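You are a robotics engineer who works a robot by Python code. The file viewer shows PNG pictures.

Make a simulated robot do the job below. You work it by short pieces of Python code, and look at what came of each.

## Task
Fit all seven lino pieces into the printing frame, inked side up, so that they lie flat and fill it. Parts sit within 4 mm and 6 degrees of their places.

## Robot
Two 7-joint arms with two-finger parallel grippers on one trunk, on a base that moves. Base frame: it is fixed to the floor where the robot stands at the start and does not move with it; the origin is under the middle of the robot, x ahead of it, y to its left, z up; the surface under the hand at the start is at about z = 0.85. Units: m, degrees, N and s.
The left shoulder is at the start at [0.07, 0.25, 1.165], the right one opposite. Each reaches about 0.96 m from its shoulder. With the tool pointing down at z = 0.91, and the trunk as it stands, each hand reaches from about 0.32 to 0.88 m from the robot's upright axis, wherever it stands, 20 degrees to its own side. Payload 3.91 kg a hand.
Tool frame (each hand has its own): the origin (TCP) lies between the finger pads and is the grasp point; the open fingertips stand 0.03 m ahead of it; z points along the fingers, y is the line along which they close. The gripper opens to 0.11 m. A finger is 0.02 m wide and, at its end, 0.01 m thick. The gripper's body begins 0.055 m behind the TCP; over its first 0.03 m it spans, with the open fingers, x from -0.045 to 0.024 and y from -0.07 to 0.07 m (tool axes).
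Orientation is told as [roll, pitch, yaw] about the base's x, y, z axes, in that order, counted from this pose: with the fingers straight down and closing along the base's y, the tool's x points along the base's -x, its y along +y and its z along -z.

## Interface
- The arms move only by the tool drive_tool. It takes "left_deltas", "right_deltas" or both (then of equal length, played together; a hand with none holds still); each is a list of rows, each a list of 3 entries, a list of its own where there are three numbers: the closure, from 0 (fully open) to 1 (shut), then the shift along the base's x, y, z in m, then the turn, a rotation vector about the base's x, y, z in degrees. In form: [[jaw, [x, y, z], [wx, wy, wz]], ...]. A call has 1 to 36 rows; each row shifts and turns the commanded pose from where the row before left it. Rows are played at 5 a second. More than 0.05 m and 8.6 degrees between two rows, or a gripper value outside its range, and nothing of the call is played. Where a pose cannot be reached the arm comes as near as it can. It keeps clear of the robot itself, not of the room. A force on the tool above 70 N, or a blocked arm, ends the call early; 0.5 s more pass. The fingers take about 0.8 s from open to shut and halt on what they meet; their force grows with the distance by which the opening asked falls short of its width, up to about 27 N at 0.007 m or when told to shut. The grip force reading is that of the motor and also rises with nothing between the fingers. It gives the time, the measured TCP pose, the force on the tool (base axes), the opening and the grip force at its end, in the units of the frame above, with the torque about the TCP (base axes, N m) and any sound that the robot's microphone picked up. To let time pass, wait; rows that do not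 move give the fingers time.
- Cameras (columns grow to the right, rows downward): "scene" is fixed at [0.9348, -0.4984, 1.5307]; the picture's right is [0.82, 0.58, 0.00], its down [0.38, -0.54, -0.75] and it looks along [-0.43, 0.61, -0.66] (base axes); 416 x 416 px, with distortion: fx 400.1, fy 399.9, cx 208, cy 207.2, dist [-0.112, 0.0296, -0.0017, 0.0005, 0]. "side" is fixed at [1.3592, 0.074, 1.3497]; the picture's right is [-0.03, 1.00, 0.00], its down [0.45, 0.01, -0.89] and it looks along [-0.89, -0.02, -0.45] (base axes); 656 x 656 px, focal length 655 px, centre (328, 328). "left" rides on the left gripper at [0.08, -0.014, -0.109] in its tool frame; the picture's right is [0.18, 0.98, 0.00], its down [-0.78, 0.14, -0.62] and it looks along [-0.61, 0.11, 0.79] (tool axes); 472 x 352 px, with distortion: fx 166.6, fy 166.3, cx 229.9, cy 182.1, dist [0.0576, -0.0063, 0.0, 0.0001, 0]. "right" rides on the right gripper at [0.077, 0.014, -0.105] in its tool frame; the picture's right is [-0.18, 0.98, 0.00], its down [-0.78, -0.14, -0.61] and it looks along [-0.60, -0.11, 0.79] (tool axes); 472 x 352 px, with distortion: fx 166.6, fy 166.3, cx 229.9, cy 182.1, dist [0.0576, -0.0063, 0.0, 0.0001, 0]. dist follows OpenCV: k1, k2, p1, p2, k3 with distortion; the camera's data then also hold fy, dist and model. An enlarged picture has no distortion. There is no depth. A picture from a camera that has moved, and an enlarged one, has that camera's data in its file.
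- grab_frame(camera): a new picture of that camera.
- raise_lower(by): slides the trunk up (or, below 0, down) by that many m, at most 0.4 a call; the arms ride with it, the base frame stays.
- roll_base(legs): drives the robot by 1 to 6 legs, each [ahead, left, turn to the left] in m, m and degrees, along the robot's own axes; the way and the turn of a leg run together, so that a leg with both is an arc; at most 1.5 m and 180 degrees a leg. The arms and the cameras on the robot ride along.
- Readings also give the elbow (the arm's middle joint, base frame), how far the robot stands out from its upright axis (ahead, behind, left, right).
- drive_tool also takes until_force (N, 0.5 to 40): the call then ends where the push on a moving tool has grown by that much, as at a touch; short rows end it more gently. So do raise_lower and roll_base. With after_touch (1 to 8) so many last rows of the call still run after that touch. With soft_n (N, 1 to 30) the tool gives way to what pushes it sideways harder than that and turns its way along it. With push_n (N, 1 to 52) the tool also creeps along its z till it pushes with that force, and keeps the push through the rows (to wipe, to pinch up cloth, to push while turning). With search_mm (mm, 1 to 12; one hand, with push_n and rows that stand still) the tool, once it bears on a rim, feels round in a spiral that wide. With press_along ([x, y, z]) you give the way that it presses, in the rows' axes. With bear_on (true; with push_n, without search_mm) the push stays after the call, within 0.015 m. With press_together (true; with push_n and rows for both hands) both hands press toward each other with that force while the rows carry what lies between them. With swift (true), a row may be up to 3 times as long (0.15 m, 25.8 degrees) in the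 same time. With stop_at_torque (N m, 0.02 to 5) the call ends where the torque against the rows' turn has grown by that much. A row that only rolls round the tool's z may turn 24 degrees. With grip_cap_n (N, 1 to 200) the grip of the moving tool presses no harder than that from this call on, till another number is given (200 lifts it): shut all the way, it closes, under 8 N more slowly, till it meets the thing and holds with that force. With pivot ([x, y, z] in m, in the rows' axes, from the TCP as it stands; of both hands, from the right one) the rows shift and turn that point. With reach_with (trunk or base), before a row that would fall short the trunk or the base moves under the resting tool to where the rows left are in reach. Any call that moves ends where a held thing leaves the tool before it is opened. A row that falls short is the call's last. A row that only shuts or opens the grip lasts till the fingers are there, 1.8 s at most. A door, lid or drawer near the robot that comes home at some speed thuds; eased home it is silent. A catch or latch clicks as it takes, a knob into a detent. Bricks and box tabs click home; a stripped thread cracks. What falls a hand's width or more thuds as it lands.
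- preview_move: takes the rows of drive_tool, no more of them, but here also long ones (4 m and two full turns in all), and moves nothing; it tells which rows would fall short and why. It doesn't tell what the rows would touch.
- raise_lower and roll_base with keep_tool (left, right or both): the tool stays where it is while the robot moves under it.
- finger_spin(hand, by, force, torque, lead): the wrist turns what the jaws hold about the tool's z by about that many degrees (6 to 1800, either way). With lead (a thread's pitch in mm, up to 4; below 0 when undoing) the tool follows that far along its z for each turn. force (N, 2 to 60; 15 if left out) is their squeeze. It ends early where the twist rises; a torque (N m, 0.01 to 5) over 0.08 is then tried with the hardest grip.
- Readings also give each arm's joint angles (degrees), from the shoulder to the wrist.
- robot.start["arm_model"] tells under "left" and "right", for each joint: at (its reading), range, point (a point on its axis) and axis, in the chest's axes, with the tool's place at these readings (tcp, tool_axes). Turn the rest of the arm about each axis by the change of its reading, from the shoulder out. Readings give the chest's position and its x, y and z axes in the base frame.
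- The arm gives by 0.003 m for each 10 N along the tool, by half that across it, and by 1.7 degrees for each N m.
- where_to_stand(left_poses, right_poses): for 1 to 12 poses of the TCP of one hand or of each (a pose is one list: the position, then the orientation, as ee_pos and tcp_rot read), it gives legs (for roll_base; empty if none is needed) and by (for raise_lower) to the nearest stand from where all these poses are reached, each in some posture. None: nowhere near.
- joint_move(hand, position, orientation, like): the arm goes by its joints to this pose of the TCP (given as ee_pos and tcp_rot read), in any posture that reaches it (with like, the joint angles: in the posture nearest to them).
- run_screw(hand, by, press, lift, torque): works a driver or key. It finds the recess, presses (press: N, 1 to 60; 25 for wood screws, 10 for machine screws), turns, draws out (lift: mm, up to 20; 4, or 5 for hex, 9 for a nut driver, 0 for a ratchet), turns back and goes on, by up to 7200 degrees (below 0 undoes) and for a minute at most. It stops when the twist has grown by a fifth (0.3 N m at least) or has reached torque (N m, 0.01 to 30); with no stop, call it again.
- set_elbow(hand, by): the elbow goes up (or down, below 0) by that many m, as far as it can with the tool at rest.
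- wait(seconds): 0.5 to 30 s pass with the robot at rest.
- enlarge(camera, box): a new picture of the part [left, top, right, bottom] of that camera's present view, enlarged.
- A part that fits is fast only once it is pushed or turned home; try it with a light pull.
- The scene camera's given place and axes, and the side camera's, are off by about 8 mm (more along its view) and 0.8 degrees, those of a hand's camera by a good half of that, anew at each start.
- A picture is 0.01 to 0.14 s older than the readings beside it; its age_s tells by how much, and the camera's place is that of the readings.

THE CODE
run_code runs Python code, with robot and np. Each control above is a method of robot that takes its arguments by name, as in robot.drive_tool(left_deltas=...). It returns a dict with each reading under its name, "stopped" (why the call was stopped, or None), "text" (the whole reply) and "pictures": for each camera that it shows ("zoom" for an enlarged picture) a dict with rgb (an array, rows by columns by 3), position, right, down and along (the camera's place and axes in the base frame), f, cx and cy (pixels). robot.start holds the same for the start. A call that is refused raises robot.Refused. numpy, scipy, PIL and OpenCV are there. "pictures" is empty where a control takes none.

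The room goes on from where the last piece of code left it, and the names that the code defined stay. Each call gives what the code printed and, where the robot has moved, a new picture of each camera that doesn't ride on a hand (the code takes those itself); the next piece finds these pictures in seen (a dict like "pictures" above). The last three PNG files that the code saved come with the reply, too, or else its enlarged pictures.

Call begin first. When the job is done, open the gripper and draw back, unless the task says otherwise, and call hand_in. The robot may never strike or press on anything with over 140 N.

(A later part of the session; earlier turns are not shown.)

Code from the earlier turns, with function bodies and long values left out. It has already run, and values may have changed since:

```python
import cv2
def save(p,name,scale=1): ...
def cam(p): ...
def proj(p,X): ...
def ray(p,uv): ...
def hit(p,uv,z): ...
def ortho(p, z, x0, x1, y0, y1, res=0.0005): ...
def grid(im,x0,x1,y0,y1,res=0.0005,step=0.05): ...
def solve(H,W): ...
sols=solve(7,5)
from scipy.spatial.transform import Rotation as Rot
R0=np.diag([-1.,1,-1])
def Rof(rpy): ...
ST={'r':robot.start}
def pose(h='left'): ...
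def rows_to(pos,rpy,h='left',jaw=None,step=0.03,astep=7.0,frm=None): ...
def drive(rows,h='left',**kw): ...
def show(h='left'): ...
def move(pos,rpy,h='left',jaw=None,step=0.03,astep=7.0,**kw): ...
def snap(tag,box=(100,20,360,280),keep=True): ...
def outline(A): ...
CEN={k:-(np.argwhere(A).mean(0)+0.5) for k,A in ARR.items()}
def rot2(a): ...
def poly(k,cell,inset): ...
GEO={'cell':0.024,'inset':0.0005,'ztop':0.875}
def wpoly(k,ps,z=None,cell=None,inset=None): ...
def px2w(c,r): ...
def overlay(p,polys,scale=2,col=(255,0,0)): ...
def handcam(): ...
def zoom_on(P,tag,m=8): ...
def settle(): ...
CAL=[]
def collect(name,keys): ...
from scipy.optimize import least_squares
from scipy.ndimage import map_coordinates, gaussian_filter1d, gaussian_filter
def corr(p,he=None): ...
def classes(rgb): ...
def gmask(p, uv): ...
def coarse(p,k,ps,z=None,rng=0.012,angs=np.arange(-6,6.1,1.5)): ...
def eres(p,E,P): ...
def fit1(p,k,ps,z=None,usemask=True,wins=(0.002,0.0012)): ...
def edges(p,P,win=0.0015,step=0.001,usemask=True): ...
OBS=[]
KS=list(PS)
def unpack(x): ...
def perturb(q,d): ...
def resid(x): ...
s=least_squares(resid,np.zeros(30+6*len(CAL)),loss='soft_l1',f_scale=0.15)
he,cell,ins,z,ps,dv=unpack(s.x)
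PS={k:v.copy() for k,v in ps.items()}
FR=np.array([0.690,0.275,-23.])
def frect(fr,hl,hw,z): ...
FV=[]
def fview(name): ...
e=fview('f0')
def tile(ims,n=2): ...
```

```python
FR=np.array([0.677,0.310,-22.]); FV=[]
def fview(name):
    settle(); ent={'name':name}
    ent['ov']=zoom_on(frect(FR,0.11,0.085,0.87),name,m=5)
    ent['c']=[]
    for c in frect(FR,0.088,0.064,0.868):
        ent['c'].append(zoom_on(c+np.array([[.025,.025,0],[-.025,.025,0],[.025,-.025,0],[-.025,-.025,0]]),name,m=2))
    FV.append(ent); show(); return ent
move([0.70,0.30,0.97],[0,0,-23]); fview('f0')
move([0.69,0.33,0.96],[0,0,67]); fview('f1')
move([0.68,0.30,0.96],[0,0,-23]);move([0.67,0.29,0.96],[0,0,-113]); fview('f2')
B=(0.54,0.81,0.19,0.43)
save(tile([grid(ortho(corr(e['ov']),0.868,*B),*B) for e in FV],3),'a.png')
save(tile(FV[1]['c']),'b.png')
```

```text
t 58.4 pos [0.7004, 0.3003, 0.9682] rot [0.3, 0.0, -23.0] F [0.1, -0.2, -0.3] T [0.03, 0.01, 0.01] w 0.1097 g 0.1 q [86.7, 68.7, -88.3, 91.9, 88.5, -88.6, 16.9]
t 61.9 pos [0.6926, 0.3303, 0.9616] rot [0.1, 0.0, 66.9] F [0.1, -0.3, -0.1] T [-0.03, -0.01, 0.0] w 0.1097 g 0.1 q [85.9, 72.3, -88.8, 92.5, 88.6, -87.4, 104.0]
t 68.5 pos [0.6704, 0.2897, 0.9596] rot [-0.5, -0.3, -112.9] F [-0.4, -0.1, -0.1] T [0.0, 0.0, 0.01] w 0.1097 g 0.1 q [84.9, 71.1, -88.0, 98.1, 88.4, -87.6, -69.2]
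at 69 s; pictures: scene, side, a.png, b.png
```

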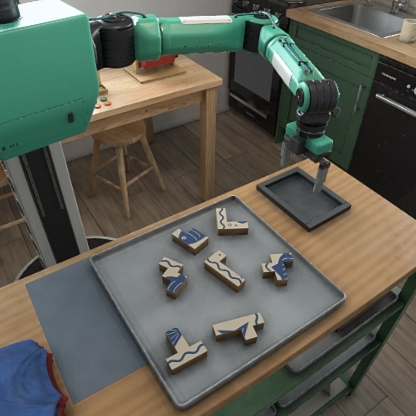

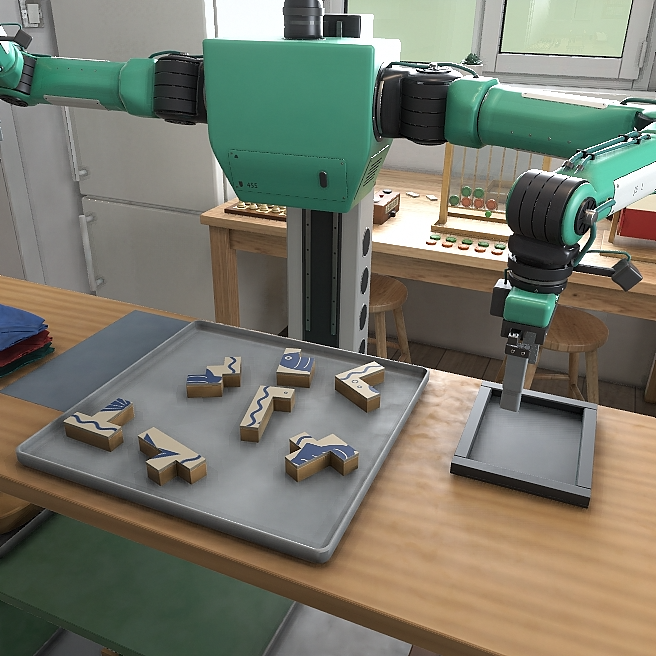

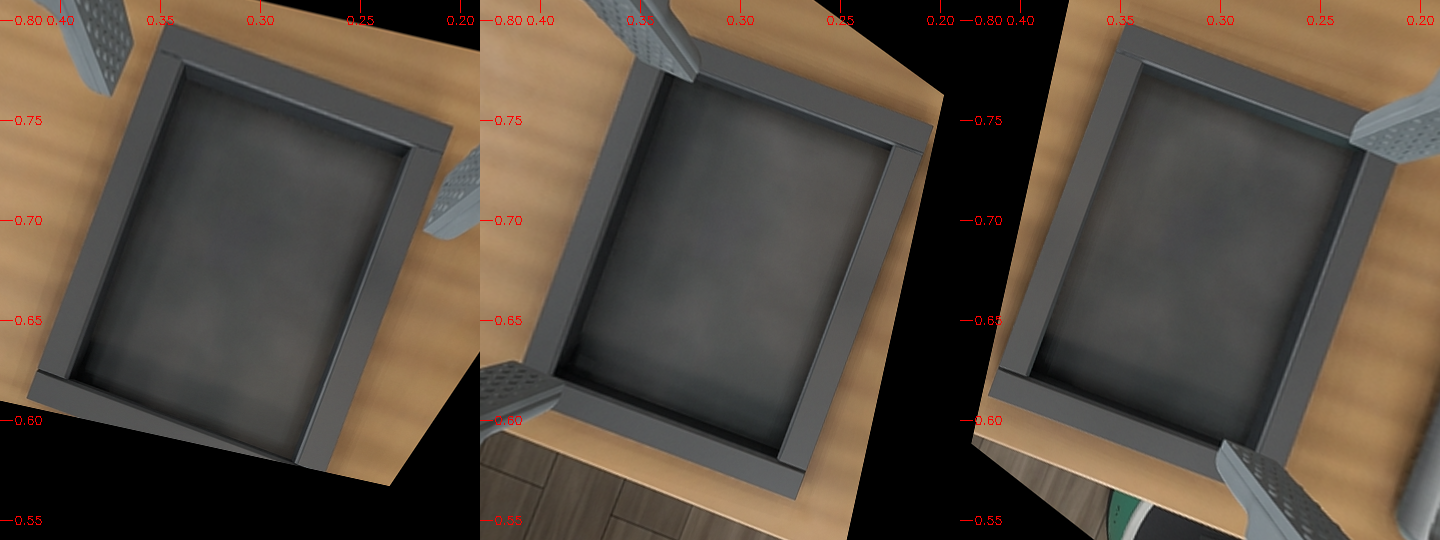

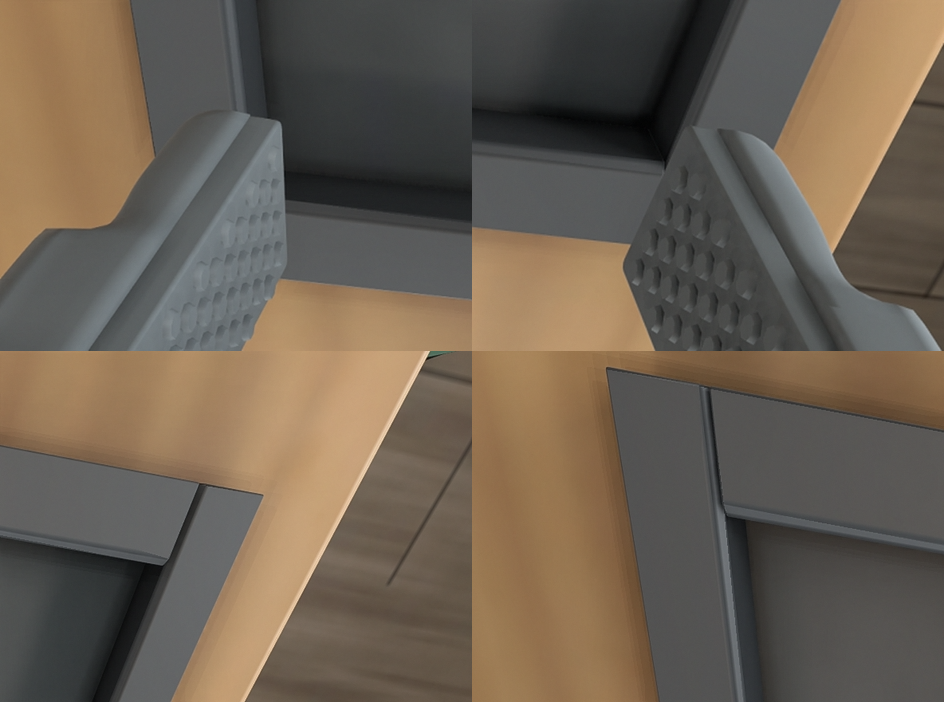

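```python
def fedges(p,P,win=0.003,step=0.002,usemask=True):
    f=np.asarray(p['rgb']).astype(np.float32); H,W=f.shape[:2]; out=[]
    for i in range(4):
        a,bb=P[i],P[(i+1)%4]; L=np.linalg.norm(bb-a); d=(bb-a)/L; nout=np.cross(d,[0,0,1.])
        if (p['position']-a)@nout>-0.002: continue   # outer wall would show
        s=np.arange(0.003,L-0.003,step); X=a+s[:,None]*d
        uv=proj(p,X); uo=proj(p,X+nout*win); tt=proj(p,X+d*0.001)-uv
        g=gmask(p,uv) if usemask else np.zeros(len(uv),bool)
        for u,o,t,gm in zip(uv,uo,tt,g):
            if gm or u.min()<0 or u[0]>W or u[1]>H or o.min()<0: continue
            t=t/np.linalg.norm(t); n=np.array([t[1],-t[0]]); w=(o-u)@n
            if w<0: n=-n; w=-w
            w=max(w,2.5); r=np.arange(-w-3,w+3.01,0.25); pts=u+r[:,None]*n
            if pts.min()<2 or pts[:,0].max()>W-3 or pts[:,1].max()>H-3: continue
            pr=np.mean([np.stack([map_coordinates(f[...,ch],[pts[:,1]+e*t[1],pts[:,0]+e*t[0]],order=1) for ch in range(3)],-1) for e in(-1,0,1)],0)
            inn=pr[:8].mean(0); ou=pr[-8:].mean(0)
            if abs(inn[0]-inn[2])>16 or ou[0]-ou[2]<35: continue
            gd=gaussian_filter1d(pr@[.5,.4,.1],2.0,order=1)*4; j=8+gd[8:-8].argmax()
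            if gd[j]<7 or gd[j]<gd[j-1] or gd[j]<gd[j+1]: continue
            dd=(gd[j-1]-gd[j+1])/(2*(gd[j-1]-2*gd[j]+gd[j+1])); e=u+(r[j]+dd*0.25)*n
            out.append([e[0],e[1],i])
    return np.array(out).reshape(-1,3)
FR=np.array([0.680,0.310,-20.3]); FG=dict(hl=0.0995,hw=0.0755,z=0.868)
for it,win in enumerate([0.004,0.0015]):
    FO=[]
    for vi,e in enumerate(FV):
        for p in [e['ov']]+e['c']:
            if p is None: continue
            q=corr(p); E=fedges(q,frect(FR,**FG),win)
            if len(E): FO.append((vi,q,E))
    def fres(x):
        P=frect(FR+x[:3]*[.001,.001,1],FG['hl']+x[3]*.001,FG['hw']+x[4]*.001,FG['z']+x[5]*.001); dv=x[6:].reshape(-1,6)
        return np.concatenate([eres(perturb(q,dv[vi]),E,P)*FG['hl']/(FG['hl']+x[3]*.001) for vi,q,E in FO]+[(dv*[.1,.1,.1,.8,.8,.8]).ravel()])
    s=least_squares(fres,np.zeros(6+6*len(FV)),loss='soft_l1',f_scale=0.15); x=s.x
    FR=FR+x[:3]*[.001,.001,1]; FG=dict(hl=FG['hl']+x[3]*.001,hw=FG['hw']+x[4]*.001,z=FG['z']+x[5]*.001)
    print(FR,FG,np.median(np.abs(s.fun)),len(s.fun)); print(x[6:].reshape(-1,6))
FDV=x[6:].reshape(-1,6)
def fortho(p,z,u0,u1,v0,v1,res=0.0001,fr=None):
    fr=FR if fr is None else fr
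    U,V=np.meshgrid(np.arange(u1,u0,-res),np.arange(v1,v0,-res),indexing='ij')
    XY=np.stack([U,V],-1)@rot2(fr[2]).T+fr[:2]
    uv=proj(p,np.dstack([XY,np.full_like(U,z)])).astype(np.float32)
    return cv2.remap(np.asarray(p['rgb']).astype(np.uint8),uv[...,0],uv[...,1],cv2.INTER_CUBIC)
ims=[]
for vi,e in enumerate(FV):
    for p,(su,sv) in zip(e['c'],[(1,1),(-1,1),(-1,-1),(1,-1)]):
        q=perturb(corr(p),FDV[vi]); cu,cv_=su*0.084,sv*0.060
        im=fortho(q,FG['z'],cu-.017,cu+.017,cv_-.017,cv_+.017)[:340,:340]
        im=np.clip(im.astype(float)*1.7,0,255).astype(np.uint8).copy()
        cv2.line(im,(170,0),(170,60),(255,0,0),1);cv2.line(im,(170,280),(170,340),(255,0,0),1);cv2.line(im,(0,170),(60,170),(255,0,0),1);cv2.line(im,(280,170),(340,170),(255,0,0),1)
        ims.append(im)
save(tile(ims,4),'a.png')
```

```text
[  0.6799   0.3097 -20.3357] {'hl': np.float64(0.10103182736811091), 'hw': np.float64(0.076821478222954), 'z': np.float64(0.8660481629892718)} 0.09973470407660194 1085
[[ 0.2477 -0.5346 -1.3951  0.0394 -0.1581 -0.0384]
 [-0.4514  0.0767  0.3066 -0.089  -0.0707 -0.0168]
 [ 0.1894  0.4456  0.8222 -0.1267 -0.1316  0.0564]]
[  0.6799   0.3098 -20.3435] {'hl': np.float64(0.10119067025731358), 'hw': np.float64(0.07693094754997185), 'z': np.float64(0.8657625184958501)} 0.09683173041811398 1126
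[[ 0.3147 -0.5575 -1.4341  0.0543 -0.1216 -0.0383]
 [-0.4338  0.0465  0.3244 -0.1109 -0.0558 -0.0218]
 [ 0.1088  0.5021  0.82   -0.1082 -0.1645  0.0627]]
at 69 s; pictures: a.png
```

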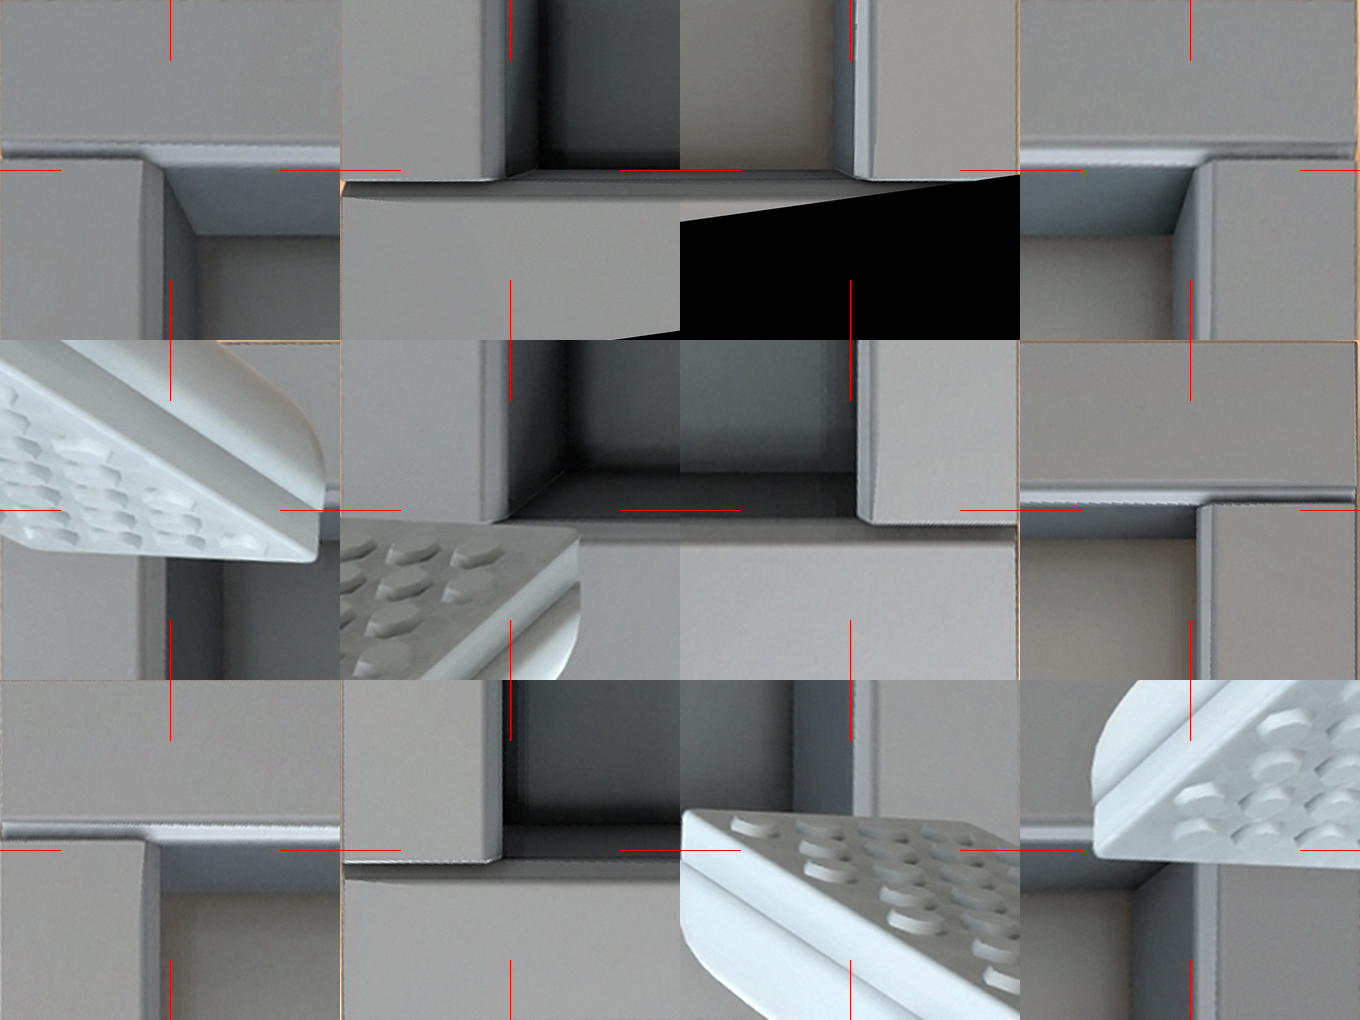

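```python
def vortho(p,a,b,z0,z1,res=0.0001,ext=0.006):
    d=(b-a)[:2]; L=np.linalg.norm(d); d=d/L
    S,Z=np.meshgrid(np.arange(-ext,L+ext,res),np.arange(z1,z0,-res))
    X=np.dstack([a[0]+S*d[0],a[1]+S*d[1],Z]); uv=proj(p,X).astype(np.float32)
    im=cv2.remap(np.asarray(p['rgb']).astype(np.uint8),uv[...,0],uv[...,1],cv2.INTER_CUBIC)
    for s_ in (0,L): 
        c=int(round((s_+ext)/res)); cv2.line(im,(c,0),(c,30),(255,0,0),1); cv2.line(im,(c,im.shape[0]-40),(c,im.shape[0]),(255,0,0),1)
    for zz in np.arange(0.850,0.881,0.005):
        r=int(round((z1-zz)/res)); cv2.line(im,(0,r),(15,r),(255,0,0),1); cv2.putText(im,'%.3f'%zz,(15,r+4),0,0.35,(255,0,0),1)
    return im
cand=[]
for o in OBS:
    q=perturb(corr(o['p']),dv[o['v']]); P=wpoly(o['k'],PS[o['k']])
    for i in range(len(P)):
        a,b=P[i],P[(i+1)%len(P)]; d=(b-a)/np.linalg.norm(b-a); n=np.cross(d,[0,0,1.]); m=(a+b)/2
        v=q['position']-m; uv=proj(q,np.array([a,b,a-[0,0,.025],b-[0,0,.025]]))
        if v@n>0 and uv.min()>0 and uv[:,0].max()<472 and uv[:,1].max()<351 and np.linalg.norm(b-a)<0.075 and not gmask(q,uv).any() and ((P-a)@n).max()<1e-4:
            cand.append((np.linalg.norm(uv[2]-uv[0])*(v@n)/np.linalg.norm(v[:2]),o['v'],o['k'],q,a,b))
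cand.sort(key=lambda c:-c[0]); print([(round(c[0]),c[1],c[2]) for c in cand[:8]])
save(tile([vortho(c[3],c[4],c[5],0.846,0.884) for c in cand[:6]],2),'a.png')
```

```text
[(71, 11, 'F'), (68, 4, 'P'), (63, 12, 'F'), (57, 11, 'T'), (53, 0, 'T'), (47, 9, 'W'), (45, 3, 'P'), (44, 8, 'L')]
at 69 s; pictures: a.png
```

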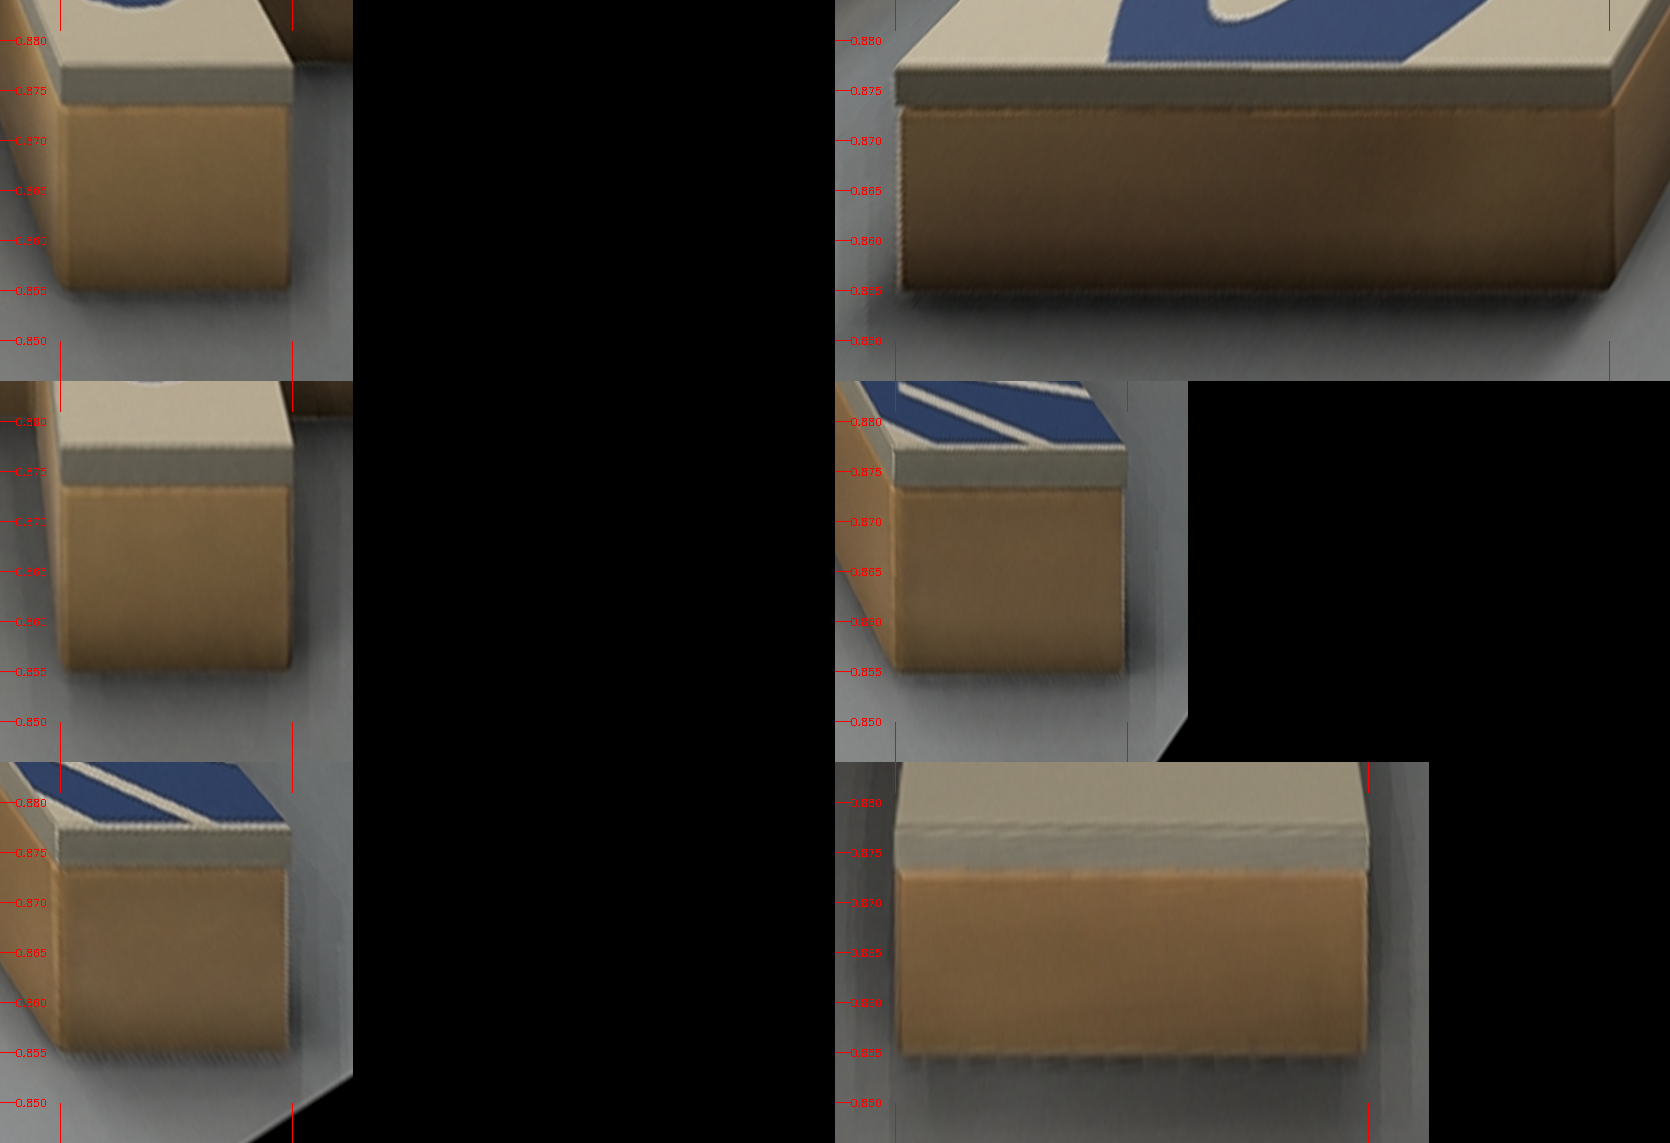

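```python
for e in CAL[:14]:
    p=e['ov']; R=Rof(p['rpy']); print(np.round(R.T@(p['position']-p['tcp'])*1000,2),end=' ')
print()
def p2w(k,ps,xy): return np.array(ps[:2])+rot2(ps[2])@np.array(xy)
def cellxy(k,r,c): return (np.array([-(r+.5),-(c+.5)])-CEN[k])*GEO['cell']
g=p2w('L',PS['L'],cellxy('L',1.6,1)); print(g)
move([0.66,0.15,0.97],[0,0,-50]); move([g[0],g[1],0.93],[0,0,PS['L'][2]],jaw=1.0); settle(); show()
move([g[0],g[1],0.915],[0,0,PS['L'][2]]); settle(); show()
r=drive([[1.0,[0,0,-0.001],[0,0,0]]]*14,until_force=2.0); show(); settle(); show(); print(ST['r']['left_mean force'])
p=zoom_on(wpoly('L',PS['L']),'touch',m=10); save(overlay(corr(p),[wpoly('L',PS['L'])]),'a.png')
```

```text
[  81.08  -14.26 -108.73] [  80.7   -14.12 -109.23] [  80.94  -17.16 -106.15] [  78.51  -11.85 -107.85] [  81.25  -15.13 -107.72] [  82.25  -14.36 -108.83] [  80.07  -13.51 -108.49] [  80.45  -13.2  -108.79] [  81.81  -13.9  -106.76] [  82.45  -16.25 -108.96] [  81.41  -14.35 -109.24] [  80.84  -15.41 -107.89] [  80.8   -13.44 -108.66] [  78.75  -14.39 -108.91] 
[ 0.654  -0.0298]
t 73.2 pos [0.6531, -0.0293, 0.9288] rot [0.1, -0.3, -8.2] F [0.1, 0.9, 0.7] T [-0.02, -0.01, -0.01] w 0.0 g 21.1 q [84.2, 34.2, -90.6, 90.6, 84.8, -86.0, 65.1]
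t 74.5 pos [0.6542, -0.0293, 0.9156] rot [-0.1, 0.1, -8.3] F [-0.6, 0.2, 0.7] T [-0.02, -0.01, 0.01] w 0.0 g 21.2 q [83.6, 34.2, -90.5, 90.1, 84.9, -85.7, 64.6]
STOPPED: stopped in row 10 (left hand): the force on the tool changed by as much as was asked; the commanded pose now lies on the row's line, as far along as the tool got
t 77.0 pos [0.6545, -0.0302, 0.9072] rot [-0.1, 0.2, -8.3] F [-0.7, -0.7, 0.3] T [-0.03, -0.02, -0.01] w 0.0 g 20.9 q [82.9, 34.0, -90.6, 89.8, 84.3, -85.1, 64.5]
t 77.6 pos [0.6545, -0.0302, 0.9072] rot [-0.1, 0.1, -8.3] F [0.3, -0.9, 0.6] T [0.0, -0.02, -0.03] w 0.0 g 21.0 q [82.9, 34.0, -90.6, 89.8, 84.3, -85.1, 64.5]
[0.02, -0.09, -0.06]
at 78 s; pictures: scene, side, a.png
```

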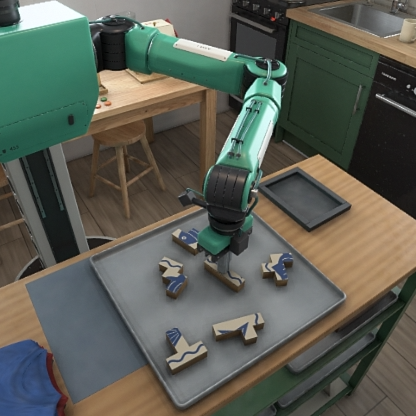

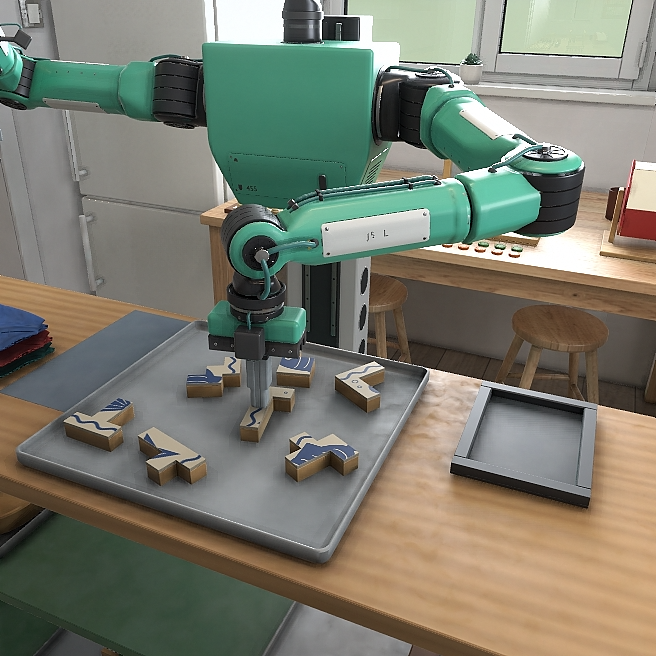

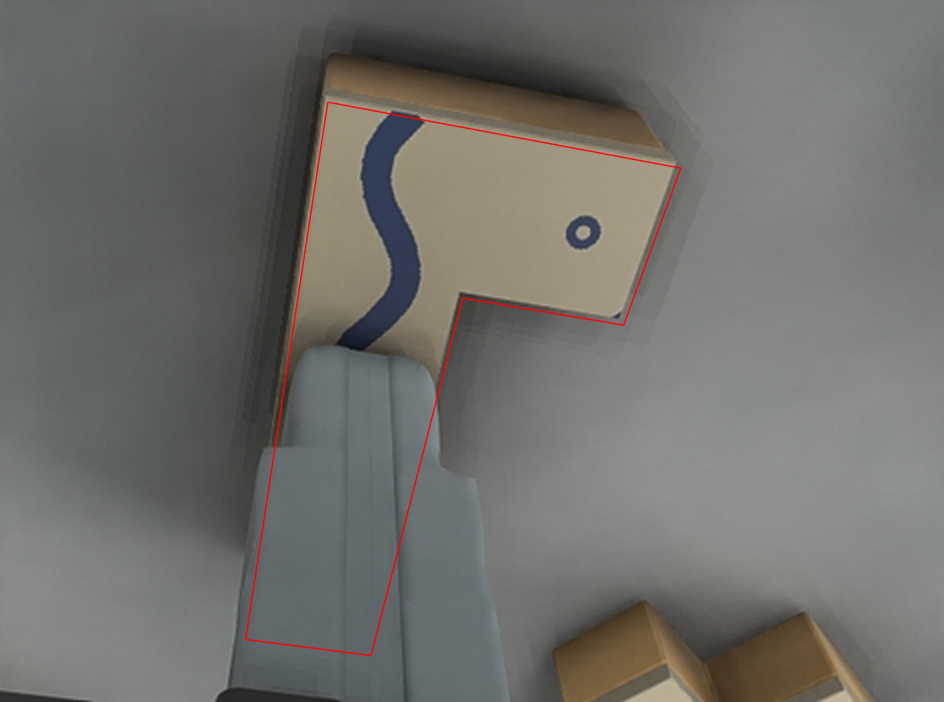

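```python
Gs,pl=sols[0]; CELL=GEO['cell']
TG={}
for k in KS:
    cc=np.argwhere(Gs==k).mean(0); TG[k]=np.array([(3-cc[0])*CELL,(2-cc[1])*CELL,90.*pl[k][0]])
def f2w(t,fr=None):
    fr=FR if fr is None else fr
    return np.r_[fr[:2]+rot2(fr[2])@np.array(t[:2]),fr[2]+t[2]]
def w2f(ps,fr=None):
    fr=FR if fr is None else fr
    return np.r_[rot2(-fr[2])@(np.array(ps[:2])-fr[:2]),ps[2]-fr[2]]
def wrap(a): return (a+180)%360-180
def grasp_def(k,r,c,yawf):
    g=np.array([(3-r)*CELL,(2-c)*CELL]); return np.r_[rot2(-TG[k][2])@(g-TG[k][:2]),yawf-TG[k][2]]
GR={'L':grasp_def('L',1.4,0,0)}
def tool_for(k,ps): return np.r_[p2w(k,ps,GR[k][:2]),ps[2]+GR[k][2]]
OFF=np.array([0.0806,-0.0143,-0.1087])
def snap(tag,box=(100,20,360,280),keep=False):
    r=robot.enlarge(camera='left',box=list(box)); p=dict(r['pictures']['zoom'])
    p['tcp'],p['rpy']=pose(); p['tag']=tag; p['w']=ST['r']['left_width']
    p['raw']={a:p[a] for a in('position','right','down','along','f','cx','cy')}
    return p
def gmask(p,uv):
    if 'raw' not in p: return np.zeros(len(uv),bool)
    q=corr(p['raw']); R=Rof(p['rpy']); t=p['raw']['position']-R@OFF; w=p['w']/2; m=np.zeros(len(uv),bool)
    boxes=[((-.012,.012),(s*(w-.0008),s*(w+.012)),(-0.0,.031)) for s in(1,-1)]+[((-.013,.013),(s*(w-.0008),s*(w+.022)),(-.055,.012)) for s in(1,-1)]+[((-.03,.026),(-.075,.075),(-.07,-.052))]
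    for bx in boxes:
        X=np.array([[a,b,c] for a in bx[0] for b in bx[1] for c in bx[2]])@R.T+t
        Rc,tc,K,_=cam(q); Y=(X-tc)@Rc.T; u=Y[:,:2]/Y[:,2:]*K[0,0]+K[:2,2]
        h=cv2.convexHull(u.astype(np.float32))
        m|=np.array([cv2.pointPolygonTest(h,(float(a),float(b)),False)>=0 for a,b in uv],bool)
    return m
# commanded pose bookkeeping
CMD={'p':pose()[0],'e':pose()[1]}
def go(pos,rpy,jaw=None,step=0.03,astep=7.0,**kw):
    pos=np.array(pos,float); rpy=np.array(rpy,float)
    n=int(np.ceil(abs(rpy[2]-CMD['e'][2])/120)) or 1; rows=[]; p0,e0=CMD['p'],CMD['e']
    for i in range(n):
        a=(p0+(pos-p0)*i/n,e0+(rpy-e0)*i/n); b=(p0+(pos-p0)*(i+1)/n,e0+(rpy-e0)*(i+1)/n)
        rows+=rows_to(b[0],b[1],'left',jaw,step,astep,frm=a)
    r=drive(rows,**kw)
    if r['stopped']:
        p,e=pose(); e[2]=rpy[2]+wrap(e[2]-rpy[2]); d=pos-p0; L=np.linalg.norm(d)
        if kw.get('until_force') and L>0: 
            f=np.clip((p-p0)@d/L**2,0,1); CMD['p'],CMD['e']=p0+f*d,e0+f*(rpy-e0)
        else: CMD['p'],CMD['e']=p,e
    else: CMD['p'],CMD['e']=pos,rpy
    return r
def rel(d=(0,0,0),dyaw=0,**kw): return go(CMD['p']+np.array(d,float),CMD['e']+[0,0,dyaw],**kw)
def jawfor(w): return float(1-w/0.11)
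def campose(p):
    R=Rof(p['rpy']); return 0.5*(p['raw']['position']-R@OFF+p['tcp'])
def look(k,z=None,ps=None):
    ps=PS[k] if ps is None else ps
    settle(); p=zoom_on(wpoly(k,ps,z),k,m=12); q=corr(p)
    c,sc=coarse(q,k,ps,z,rng=0.004,angs=[-2,-1,0,1,2]); f,E,md=fit1(q,k,c,z)
    print('look',k,f,'d',(f-ps)*[1000,1000,1],len(E),round(md,3),round(sc,2))
    return q,f,E
rel([0,0,0.04]); t=tool_for('L',PS['L']); print(t)
go([t[0],t[1],0.935],[0,0,t[2]],jaw=jawfor(0.05)); q,f,E=look('L'); show()
save(drawE(q,E,wpoly('L',f)),'a.png'); print(campose(q),CMD)
```

```text
[   0.654    -0.0298 -188.0972]
look L [ 0.65   -0.0244 -8.1874] d [ 0.0272 -0.0134 -0.0902] 218 0.028 0.73
t 85.3 pos [0.653, -0.0293, 0.9339] rot [-0.2, 0.0, 172.2] F [1.1, 1.1, 0.1] T [0.0, 0.01, 0.03] w 0.05 g 0.1 q [86.8, 34.3, -92.5, 91.0, 87.0, -85.8, -114.2]
Traceback (most recent call last):
  File "code20", line 61, in <module>
    save(drawE(q,E,wpoly('L',f)),'a.png'); print(campose(q),CMD)
         ^^^^^
NameError: name 'drawE' is not defined
at 85 s; pictures: scene, side, 207_zoom.png
```

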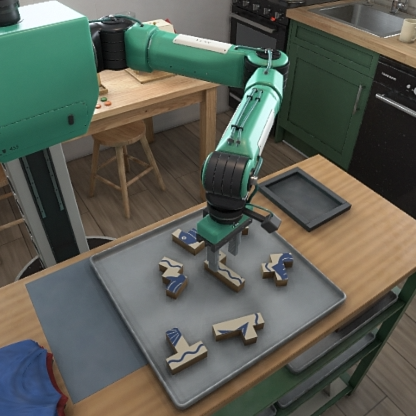

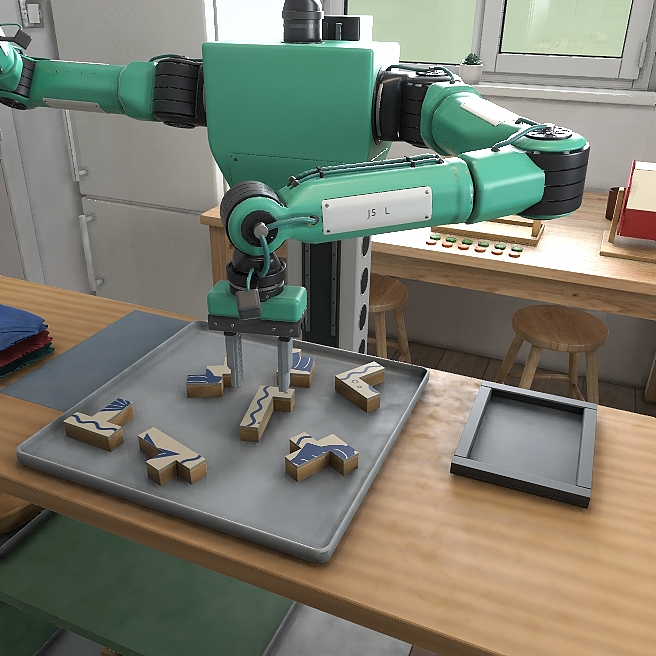

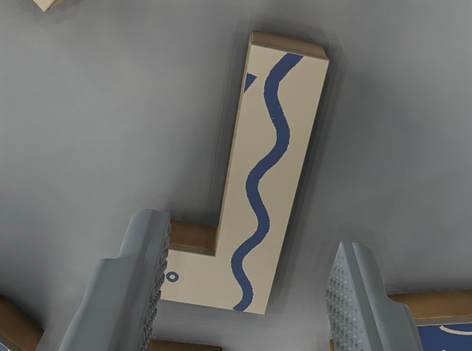

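```python
def drawE(p,E,P,scale=2):
    im=overlay(p,P if isinstance(P,list) else [P],scale)
    for u in E: cv2.circle(im,(int((u[0]+.5)*scale),int((u[1]+.5)*scale)),1,(0,255,0),-1)
    return im
def T4(R,t): T=np.eye(4); T[:3,:3]=R; T[:3,3]=t; return T
def camT(q): R,t,_,_=cam(q); return T4(R.T,t)     # camera -> world
def pT(ps,z): return T4(Rot.from_euler('z',ps[2],degrees=True).as_matrix(),[ps[0],ps[1],z])
def dT(x): return T4(Rot.from_rotvec(x[3:6],degrees=True).as_matrix(),np.array(x[:3])*.001)
def setcam(q,T):
    q=dict(q); q['position']=T[:3,3]; q['right'],q['down'],q['along']=T[:3,:3].T; return q
def lpoly(k): return wpoly(k,[0,0,0],0.0)
def T2ps(T): 
    e=Rot.from_matrix(T[:3,:3]).as_euler('xyz',degrees=True); return np.r_[T[:3,3],e]
# nominal camera -> tool (with calibration)
_p=CAL[0]['ov']; _Rc=np.mean([np.array([e['ov']['right'],e['ov']['down'],e['ov']['along']])@Rof(e['ov']['rpy']) for e in CAL],0)
TCAM=camT(corr({'position':OFF,'right':_Rc[0],'down':_Rc[1],'along':_Rc[2],'f':1,'cx':0,'cy':0}))
TG0=T4(R0,[0,0,0])   # tool -> upright gripper frame
def fit6(qs,k,Tcp,sig=(3,3,3,1,1,3),wins=(0.002,0.001)):
    # Tcp: piece -> camera
    T0=Tcp; x=np.zeros(6); P=lpoly(k)
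    for win in wins:
        Es=[edges(setcam(q,np.linalg.inv(T0@dT(x))),P,win) if False else edges_m(q,np.linalg.inv(T0@dT(x)),P,win) for q in qs]
        def f(x): 
            Tc=np.linalg.inv(T0@dT(x)); return np.concatenate([eres(setcam(q,Tc),E,P) for q,E in zip(qs,Es) if len(E)]+[x/np.array(sig)*0.4])
        s=least_squares(f,x,loss='soft_l1',f_scale=0.1); x=s.x
    return T0@dT(x),Es,np.median(np.abs(s.fun[:-6]))
def edges_m(q,Tc,P,win): return edges(setcam(q,Tc),P,win)
def ingrip(Tcp): return T2ps(TG0@TCAM@Tcp)*[1000,1000,1000,1,1,1]
def look6(k,Tw=None,Tcp=None,**kw):
    hc=handcam(); 
    if Tcp is not None: Tw=camT(corr(hc))@Tcp
    P=lpoly(k)@Tw[:3,:3].T+Tw[:3,3]
    q=corr(zoom_on(P,k,m=8))
    if Tcp is None: Tcp=np.linalg.inv(camT(q))@Tw
    T,Es,md=fit6([q],k,Tcp,**kw)
    print(k,'in grip frame',np.round(ingrip(T),2),len(Es[0]),round(md,3))
    return T,q,Es[0]
def draw6(q,E,k,T): return drawE(setcam(q,np.linalg.inv(T)),E,lpoly(k))
go([t[0],t[1],0.8995],[0,0,t[2]],step=0.012); settle(); show()
Tb,q,E=look6('L',Tw=pT(PS['L'],GEO['ztop'])); save(draw6(q,E,'L',Tb),'a.png')
print('expected', -rot2(-GR['L'][2])@GR['L'][:2]*1000,-GR['L'][2])
```

```text
t 86.8 pos [0.6535, -0.0297, 0.9003] rot [-0.3, -0.1, 171.8] F [0.9, -0.1, -0.6] T [-0.01, 0.01, -0.03] w 0.05 g 0.0 q [83.9, 33.9, -93.3, 90.1, 84.6, -83.3, -114.9]
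L in grip frame [  2.1   -2.72 -22.16  -0.11   0.23 179.98] 168 0.021
expected [ 4.8201 -4.8201] 180.0
at 87 s; pictures: scene, side, a.png
```

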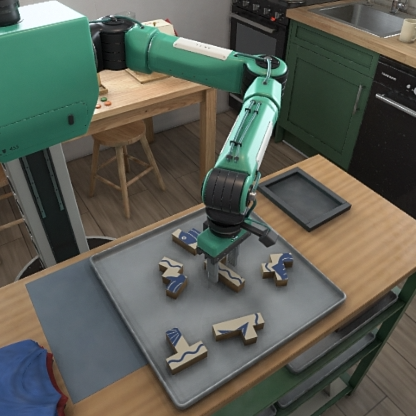

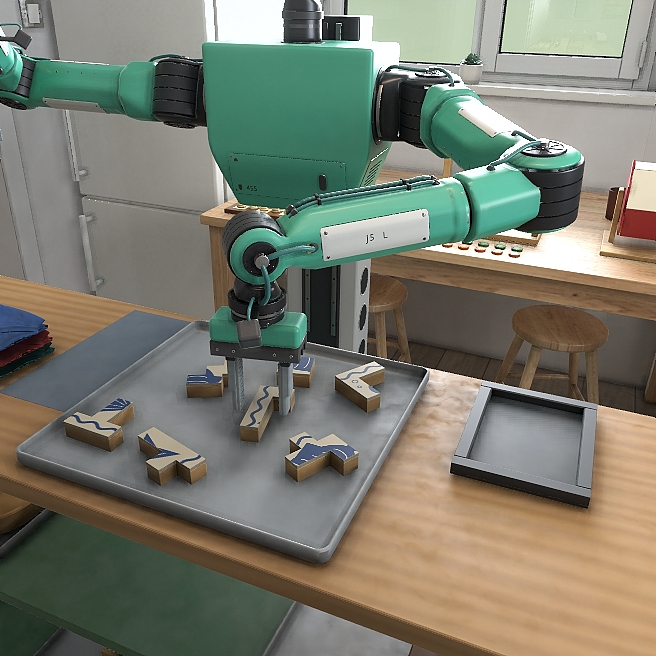

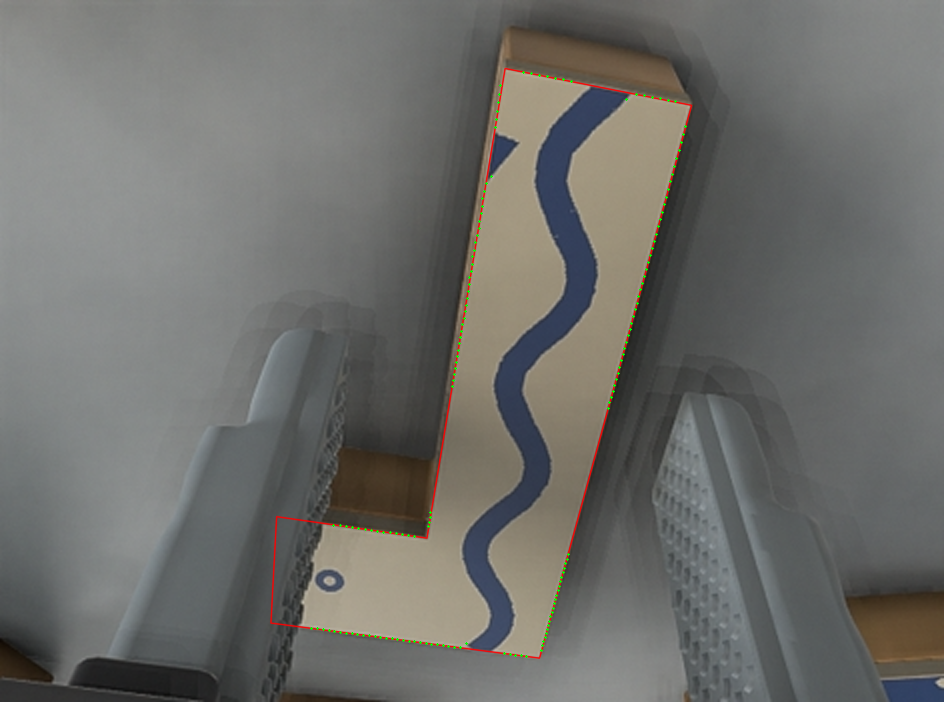

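```python
R=Rof(q['rpy']); print(R.T@(q['raw']['position']-q['tcp'])*1000, q['raw']['position'], q['tcp'],q['rpy'])
print(T2ps(camT(q)@Tb), PS['L'])
print(TCAM, np.linalg.inv(T4(R,q['tcp']))@camT(q))
print(GR, CEN['L'], TG['L'])
```

```text
[  77.0662  -15.5367 -107.8548] [ 0.7321 -0.0259  1.0081] [ 0.6535 -0.0297  0.9003] [ -0.3  -0.1 171.8]
[ 0.6487 -0.0248  0.8772  0.2041  0.2414 -8.2849] [ 0.6499 -0.0244 -8.0972]
[[ 0.1824 -0.7747 -0.6054  0.0845]
 [ 0.9832  0.1399  0.1172 -0.0146]
 [-0.0061 -0.6166  0.7872 -0.1104]
 [ 0.      0.      0.      1.    ]] [[ 0.1812 -0.7758 -0.6044  0.081 ]
 [ 0.9834  0.1391  0.1163 -0.0158]
 [-0.0062 -0.6154  0.7882 -0.1096]
 [ 0.      0.      0.      1.    ]]
{'L': array([   0.0048,   -0.0048, -180.    ])} [-2.3 -1.3] [  0.0434   0.0434 180.    ]
at 87 s; pictures: none, as the robot has not moved
```

```python
al=[e['ov'] for e in CAL]+[e['ov'] for e in FV]+[dict(q,position=q['raw']['position'])]
A=np.vstack([np.hstack([Rof(p['rpy'])[:,:3],np.eye(3)]) for p in al]); b=np.concatenate([p['position']-p['tcp'] for p in al])
A=np.vstack([A,np.c_[np.eye(3)*2,np.zeros((3,3))]]); b=np.r_[b,2*np.array([0.080,-0.014,-0.109])]
x=np.linalg.lstsq(A,b,rcond=None)[0]; print(x*1000,np.std((A@x-b).reshape(-1,3),0)*1000)
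OFF=x[:3]; BOFF=x[3:]
TCAM=camT(corr({'position':OFF,'right':_Rc[0],'down':_Rc[1],'along':_Rc[2],'f':1,'cx':0,'cy':0}))
print(ingrip(Tb))
def center(k,T):
    g=ingrip(T); ex=-rot2(-GR[k][2])@GR[k][:2]*1000; d=rot2(CMD['e'][2])@(g[:2]-ex)/1000; da=wrap(g[5]+GR[k][2])
    print('centre by',d*1000,da); return np.r_[d,0],da
d,da=center('L',Tb); rel(d,da); settle(); Tb,q,E=look6('L',Tw=pT(PS['L'],GEO['ztop']))
drive([[jawfor(0.032),[0,0,0],[0,0,0]]]); drive([[1.0,[0,0,0],[0,0,0]]]*3,grip_cap_n=15); settle(); show(); print(ST['r']['left_mean force'])
Th,q,E=look6('L',Tcp=Tb); save(draw6(q,E,'L',Th),'a.png')
```

```text
[  79.8885  -14.548  -108.8143   -1.0561    0.7038   -0.4939] [1.0215 0.9601 0.9023]
[  2.8102  -2.9641 -22.0431  -0.106    0.2282 179.9833]
centre by [ 1.7284 -2.1206] -0.016704727071015668
L in grip frame [   4.88   -5.67  -20.88   -0.22   -0.03 -179.95] 166 0.026
t 90.3 pos [0.654, -0.0319, 0.8996] rot [-0.4, 0.0, 171.7] F [-0.3, -0.7, 0.2] T [0.0, -0.01, 0.0] w 0.0228 g 12.6 q [83.8, 33.4, -93.3, 89.3, 84.6, -83.4, -115.1]
[0.02, 0.09, -0.16]
L in grip frame [  4.35  -4.81 -21.27  -0.16  -0.03 180.  ] 103 0.023
at 90 s; pictures: scene, side, a.png
```

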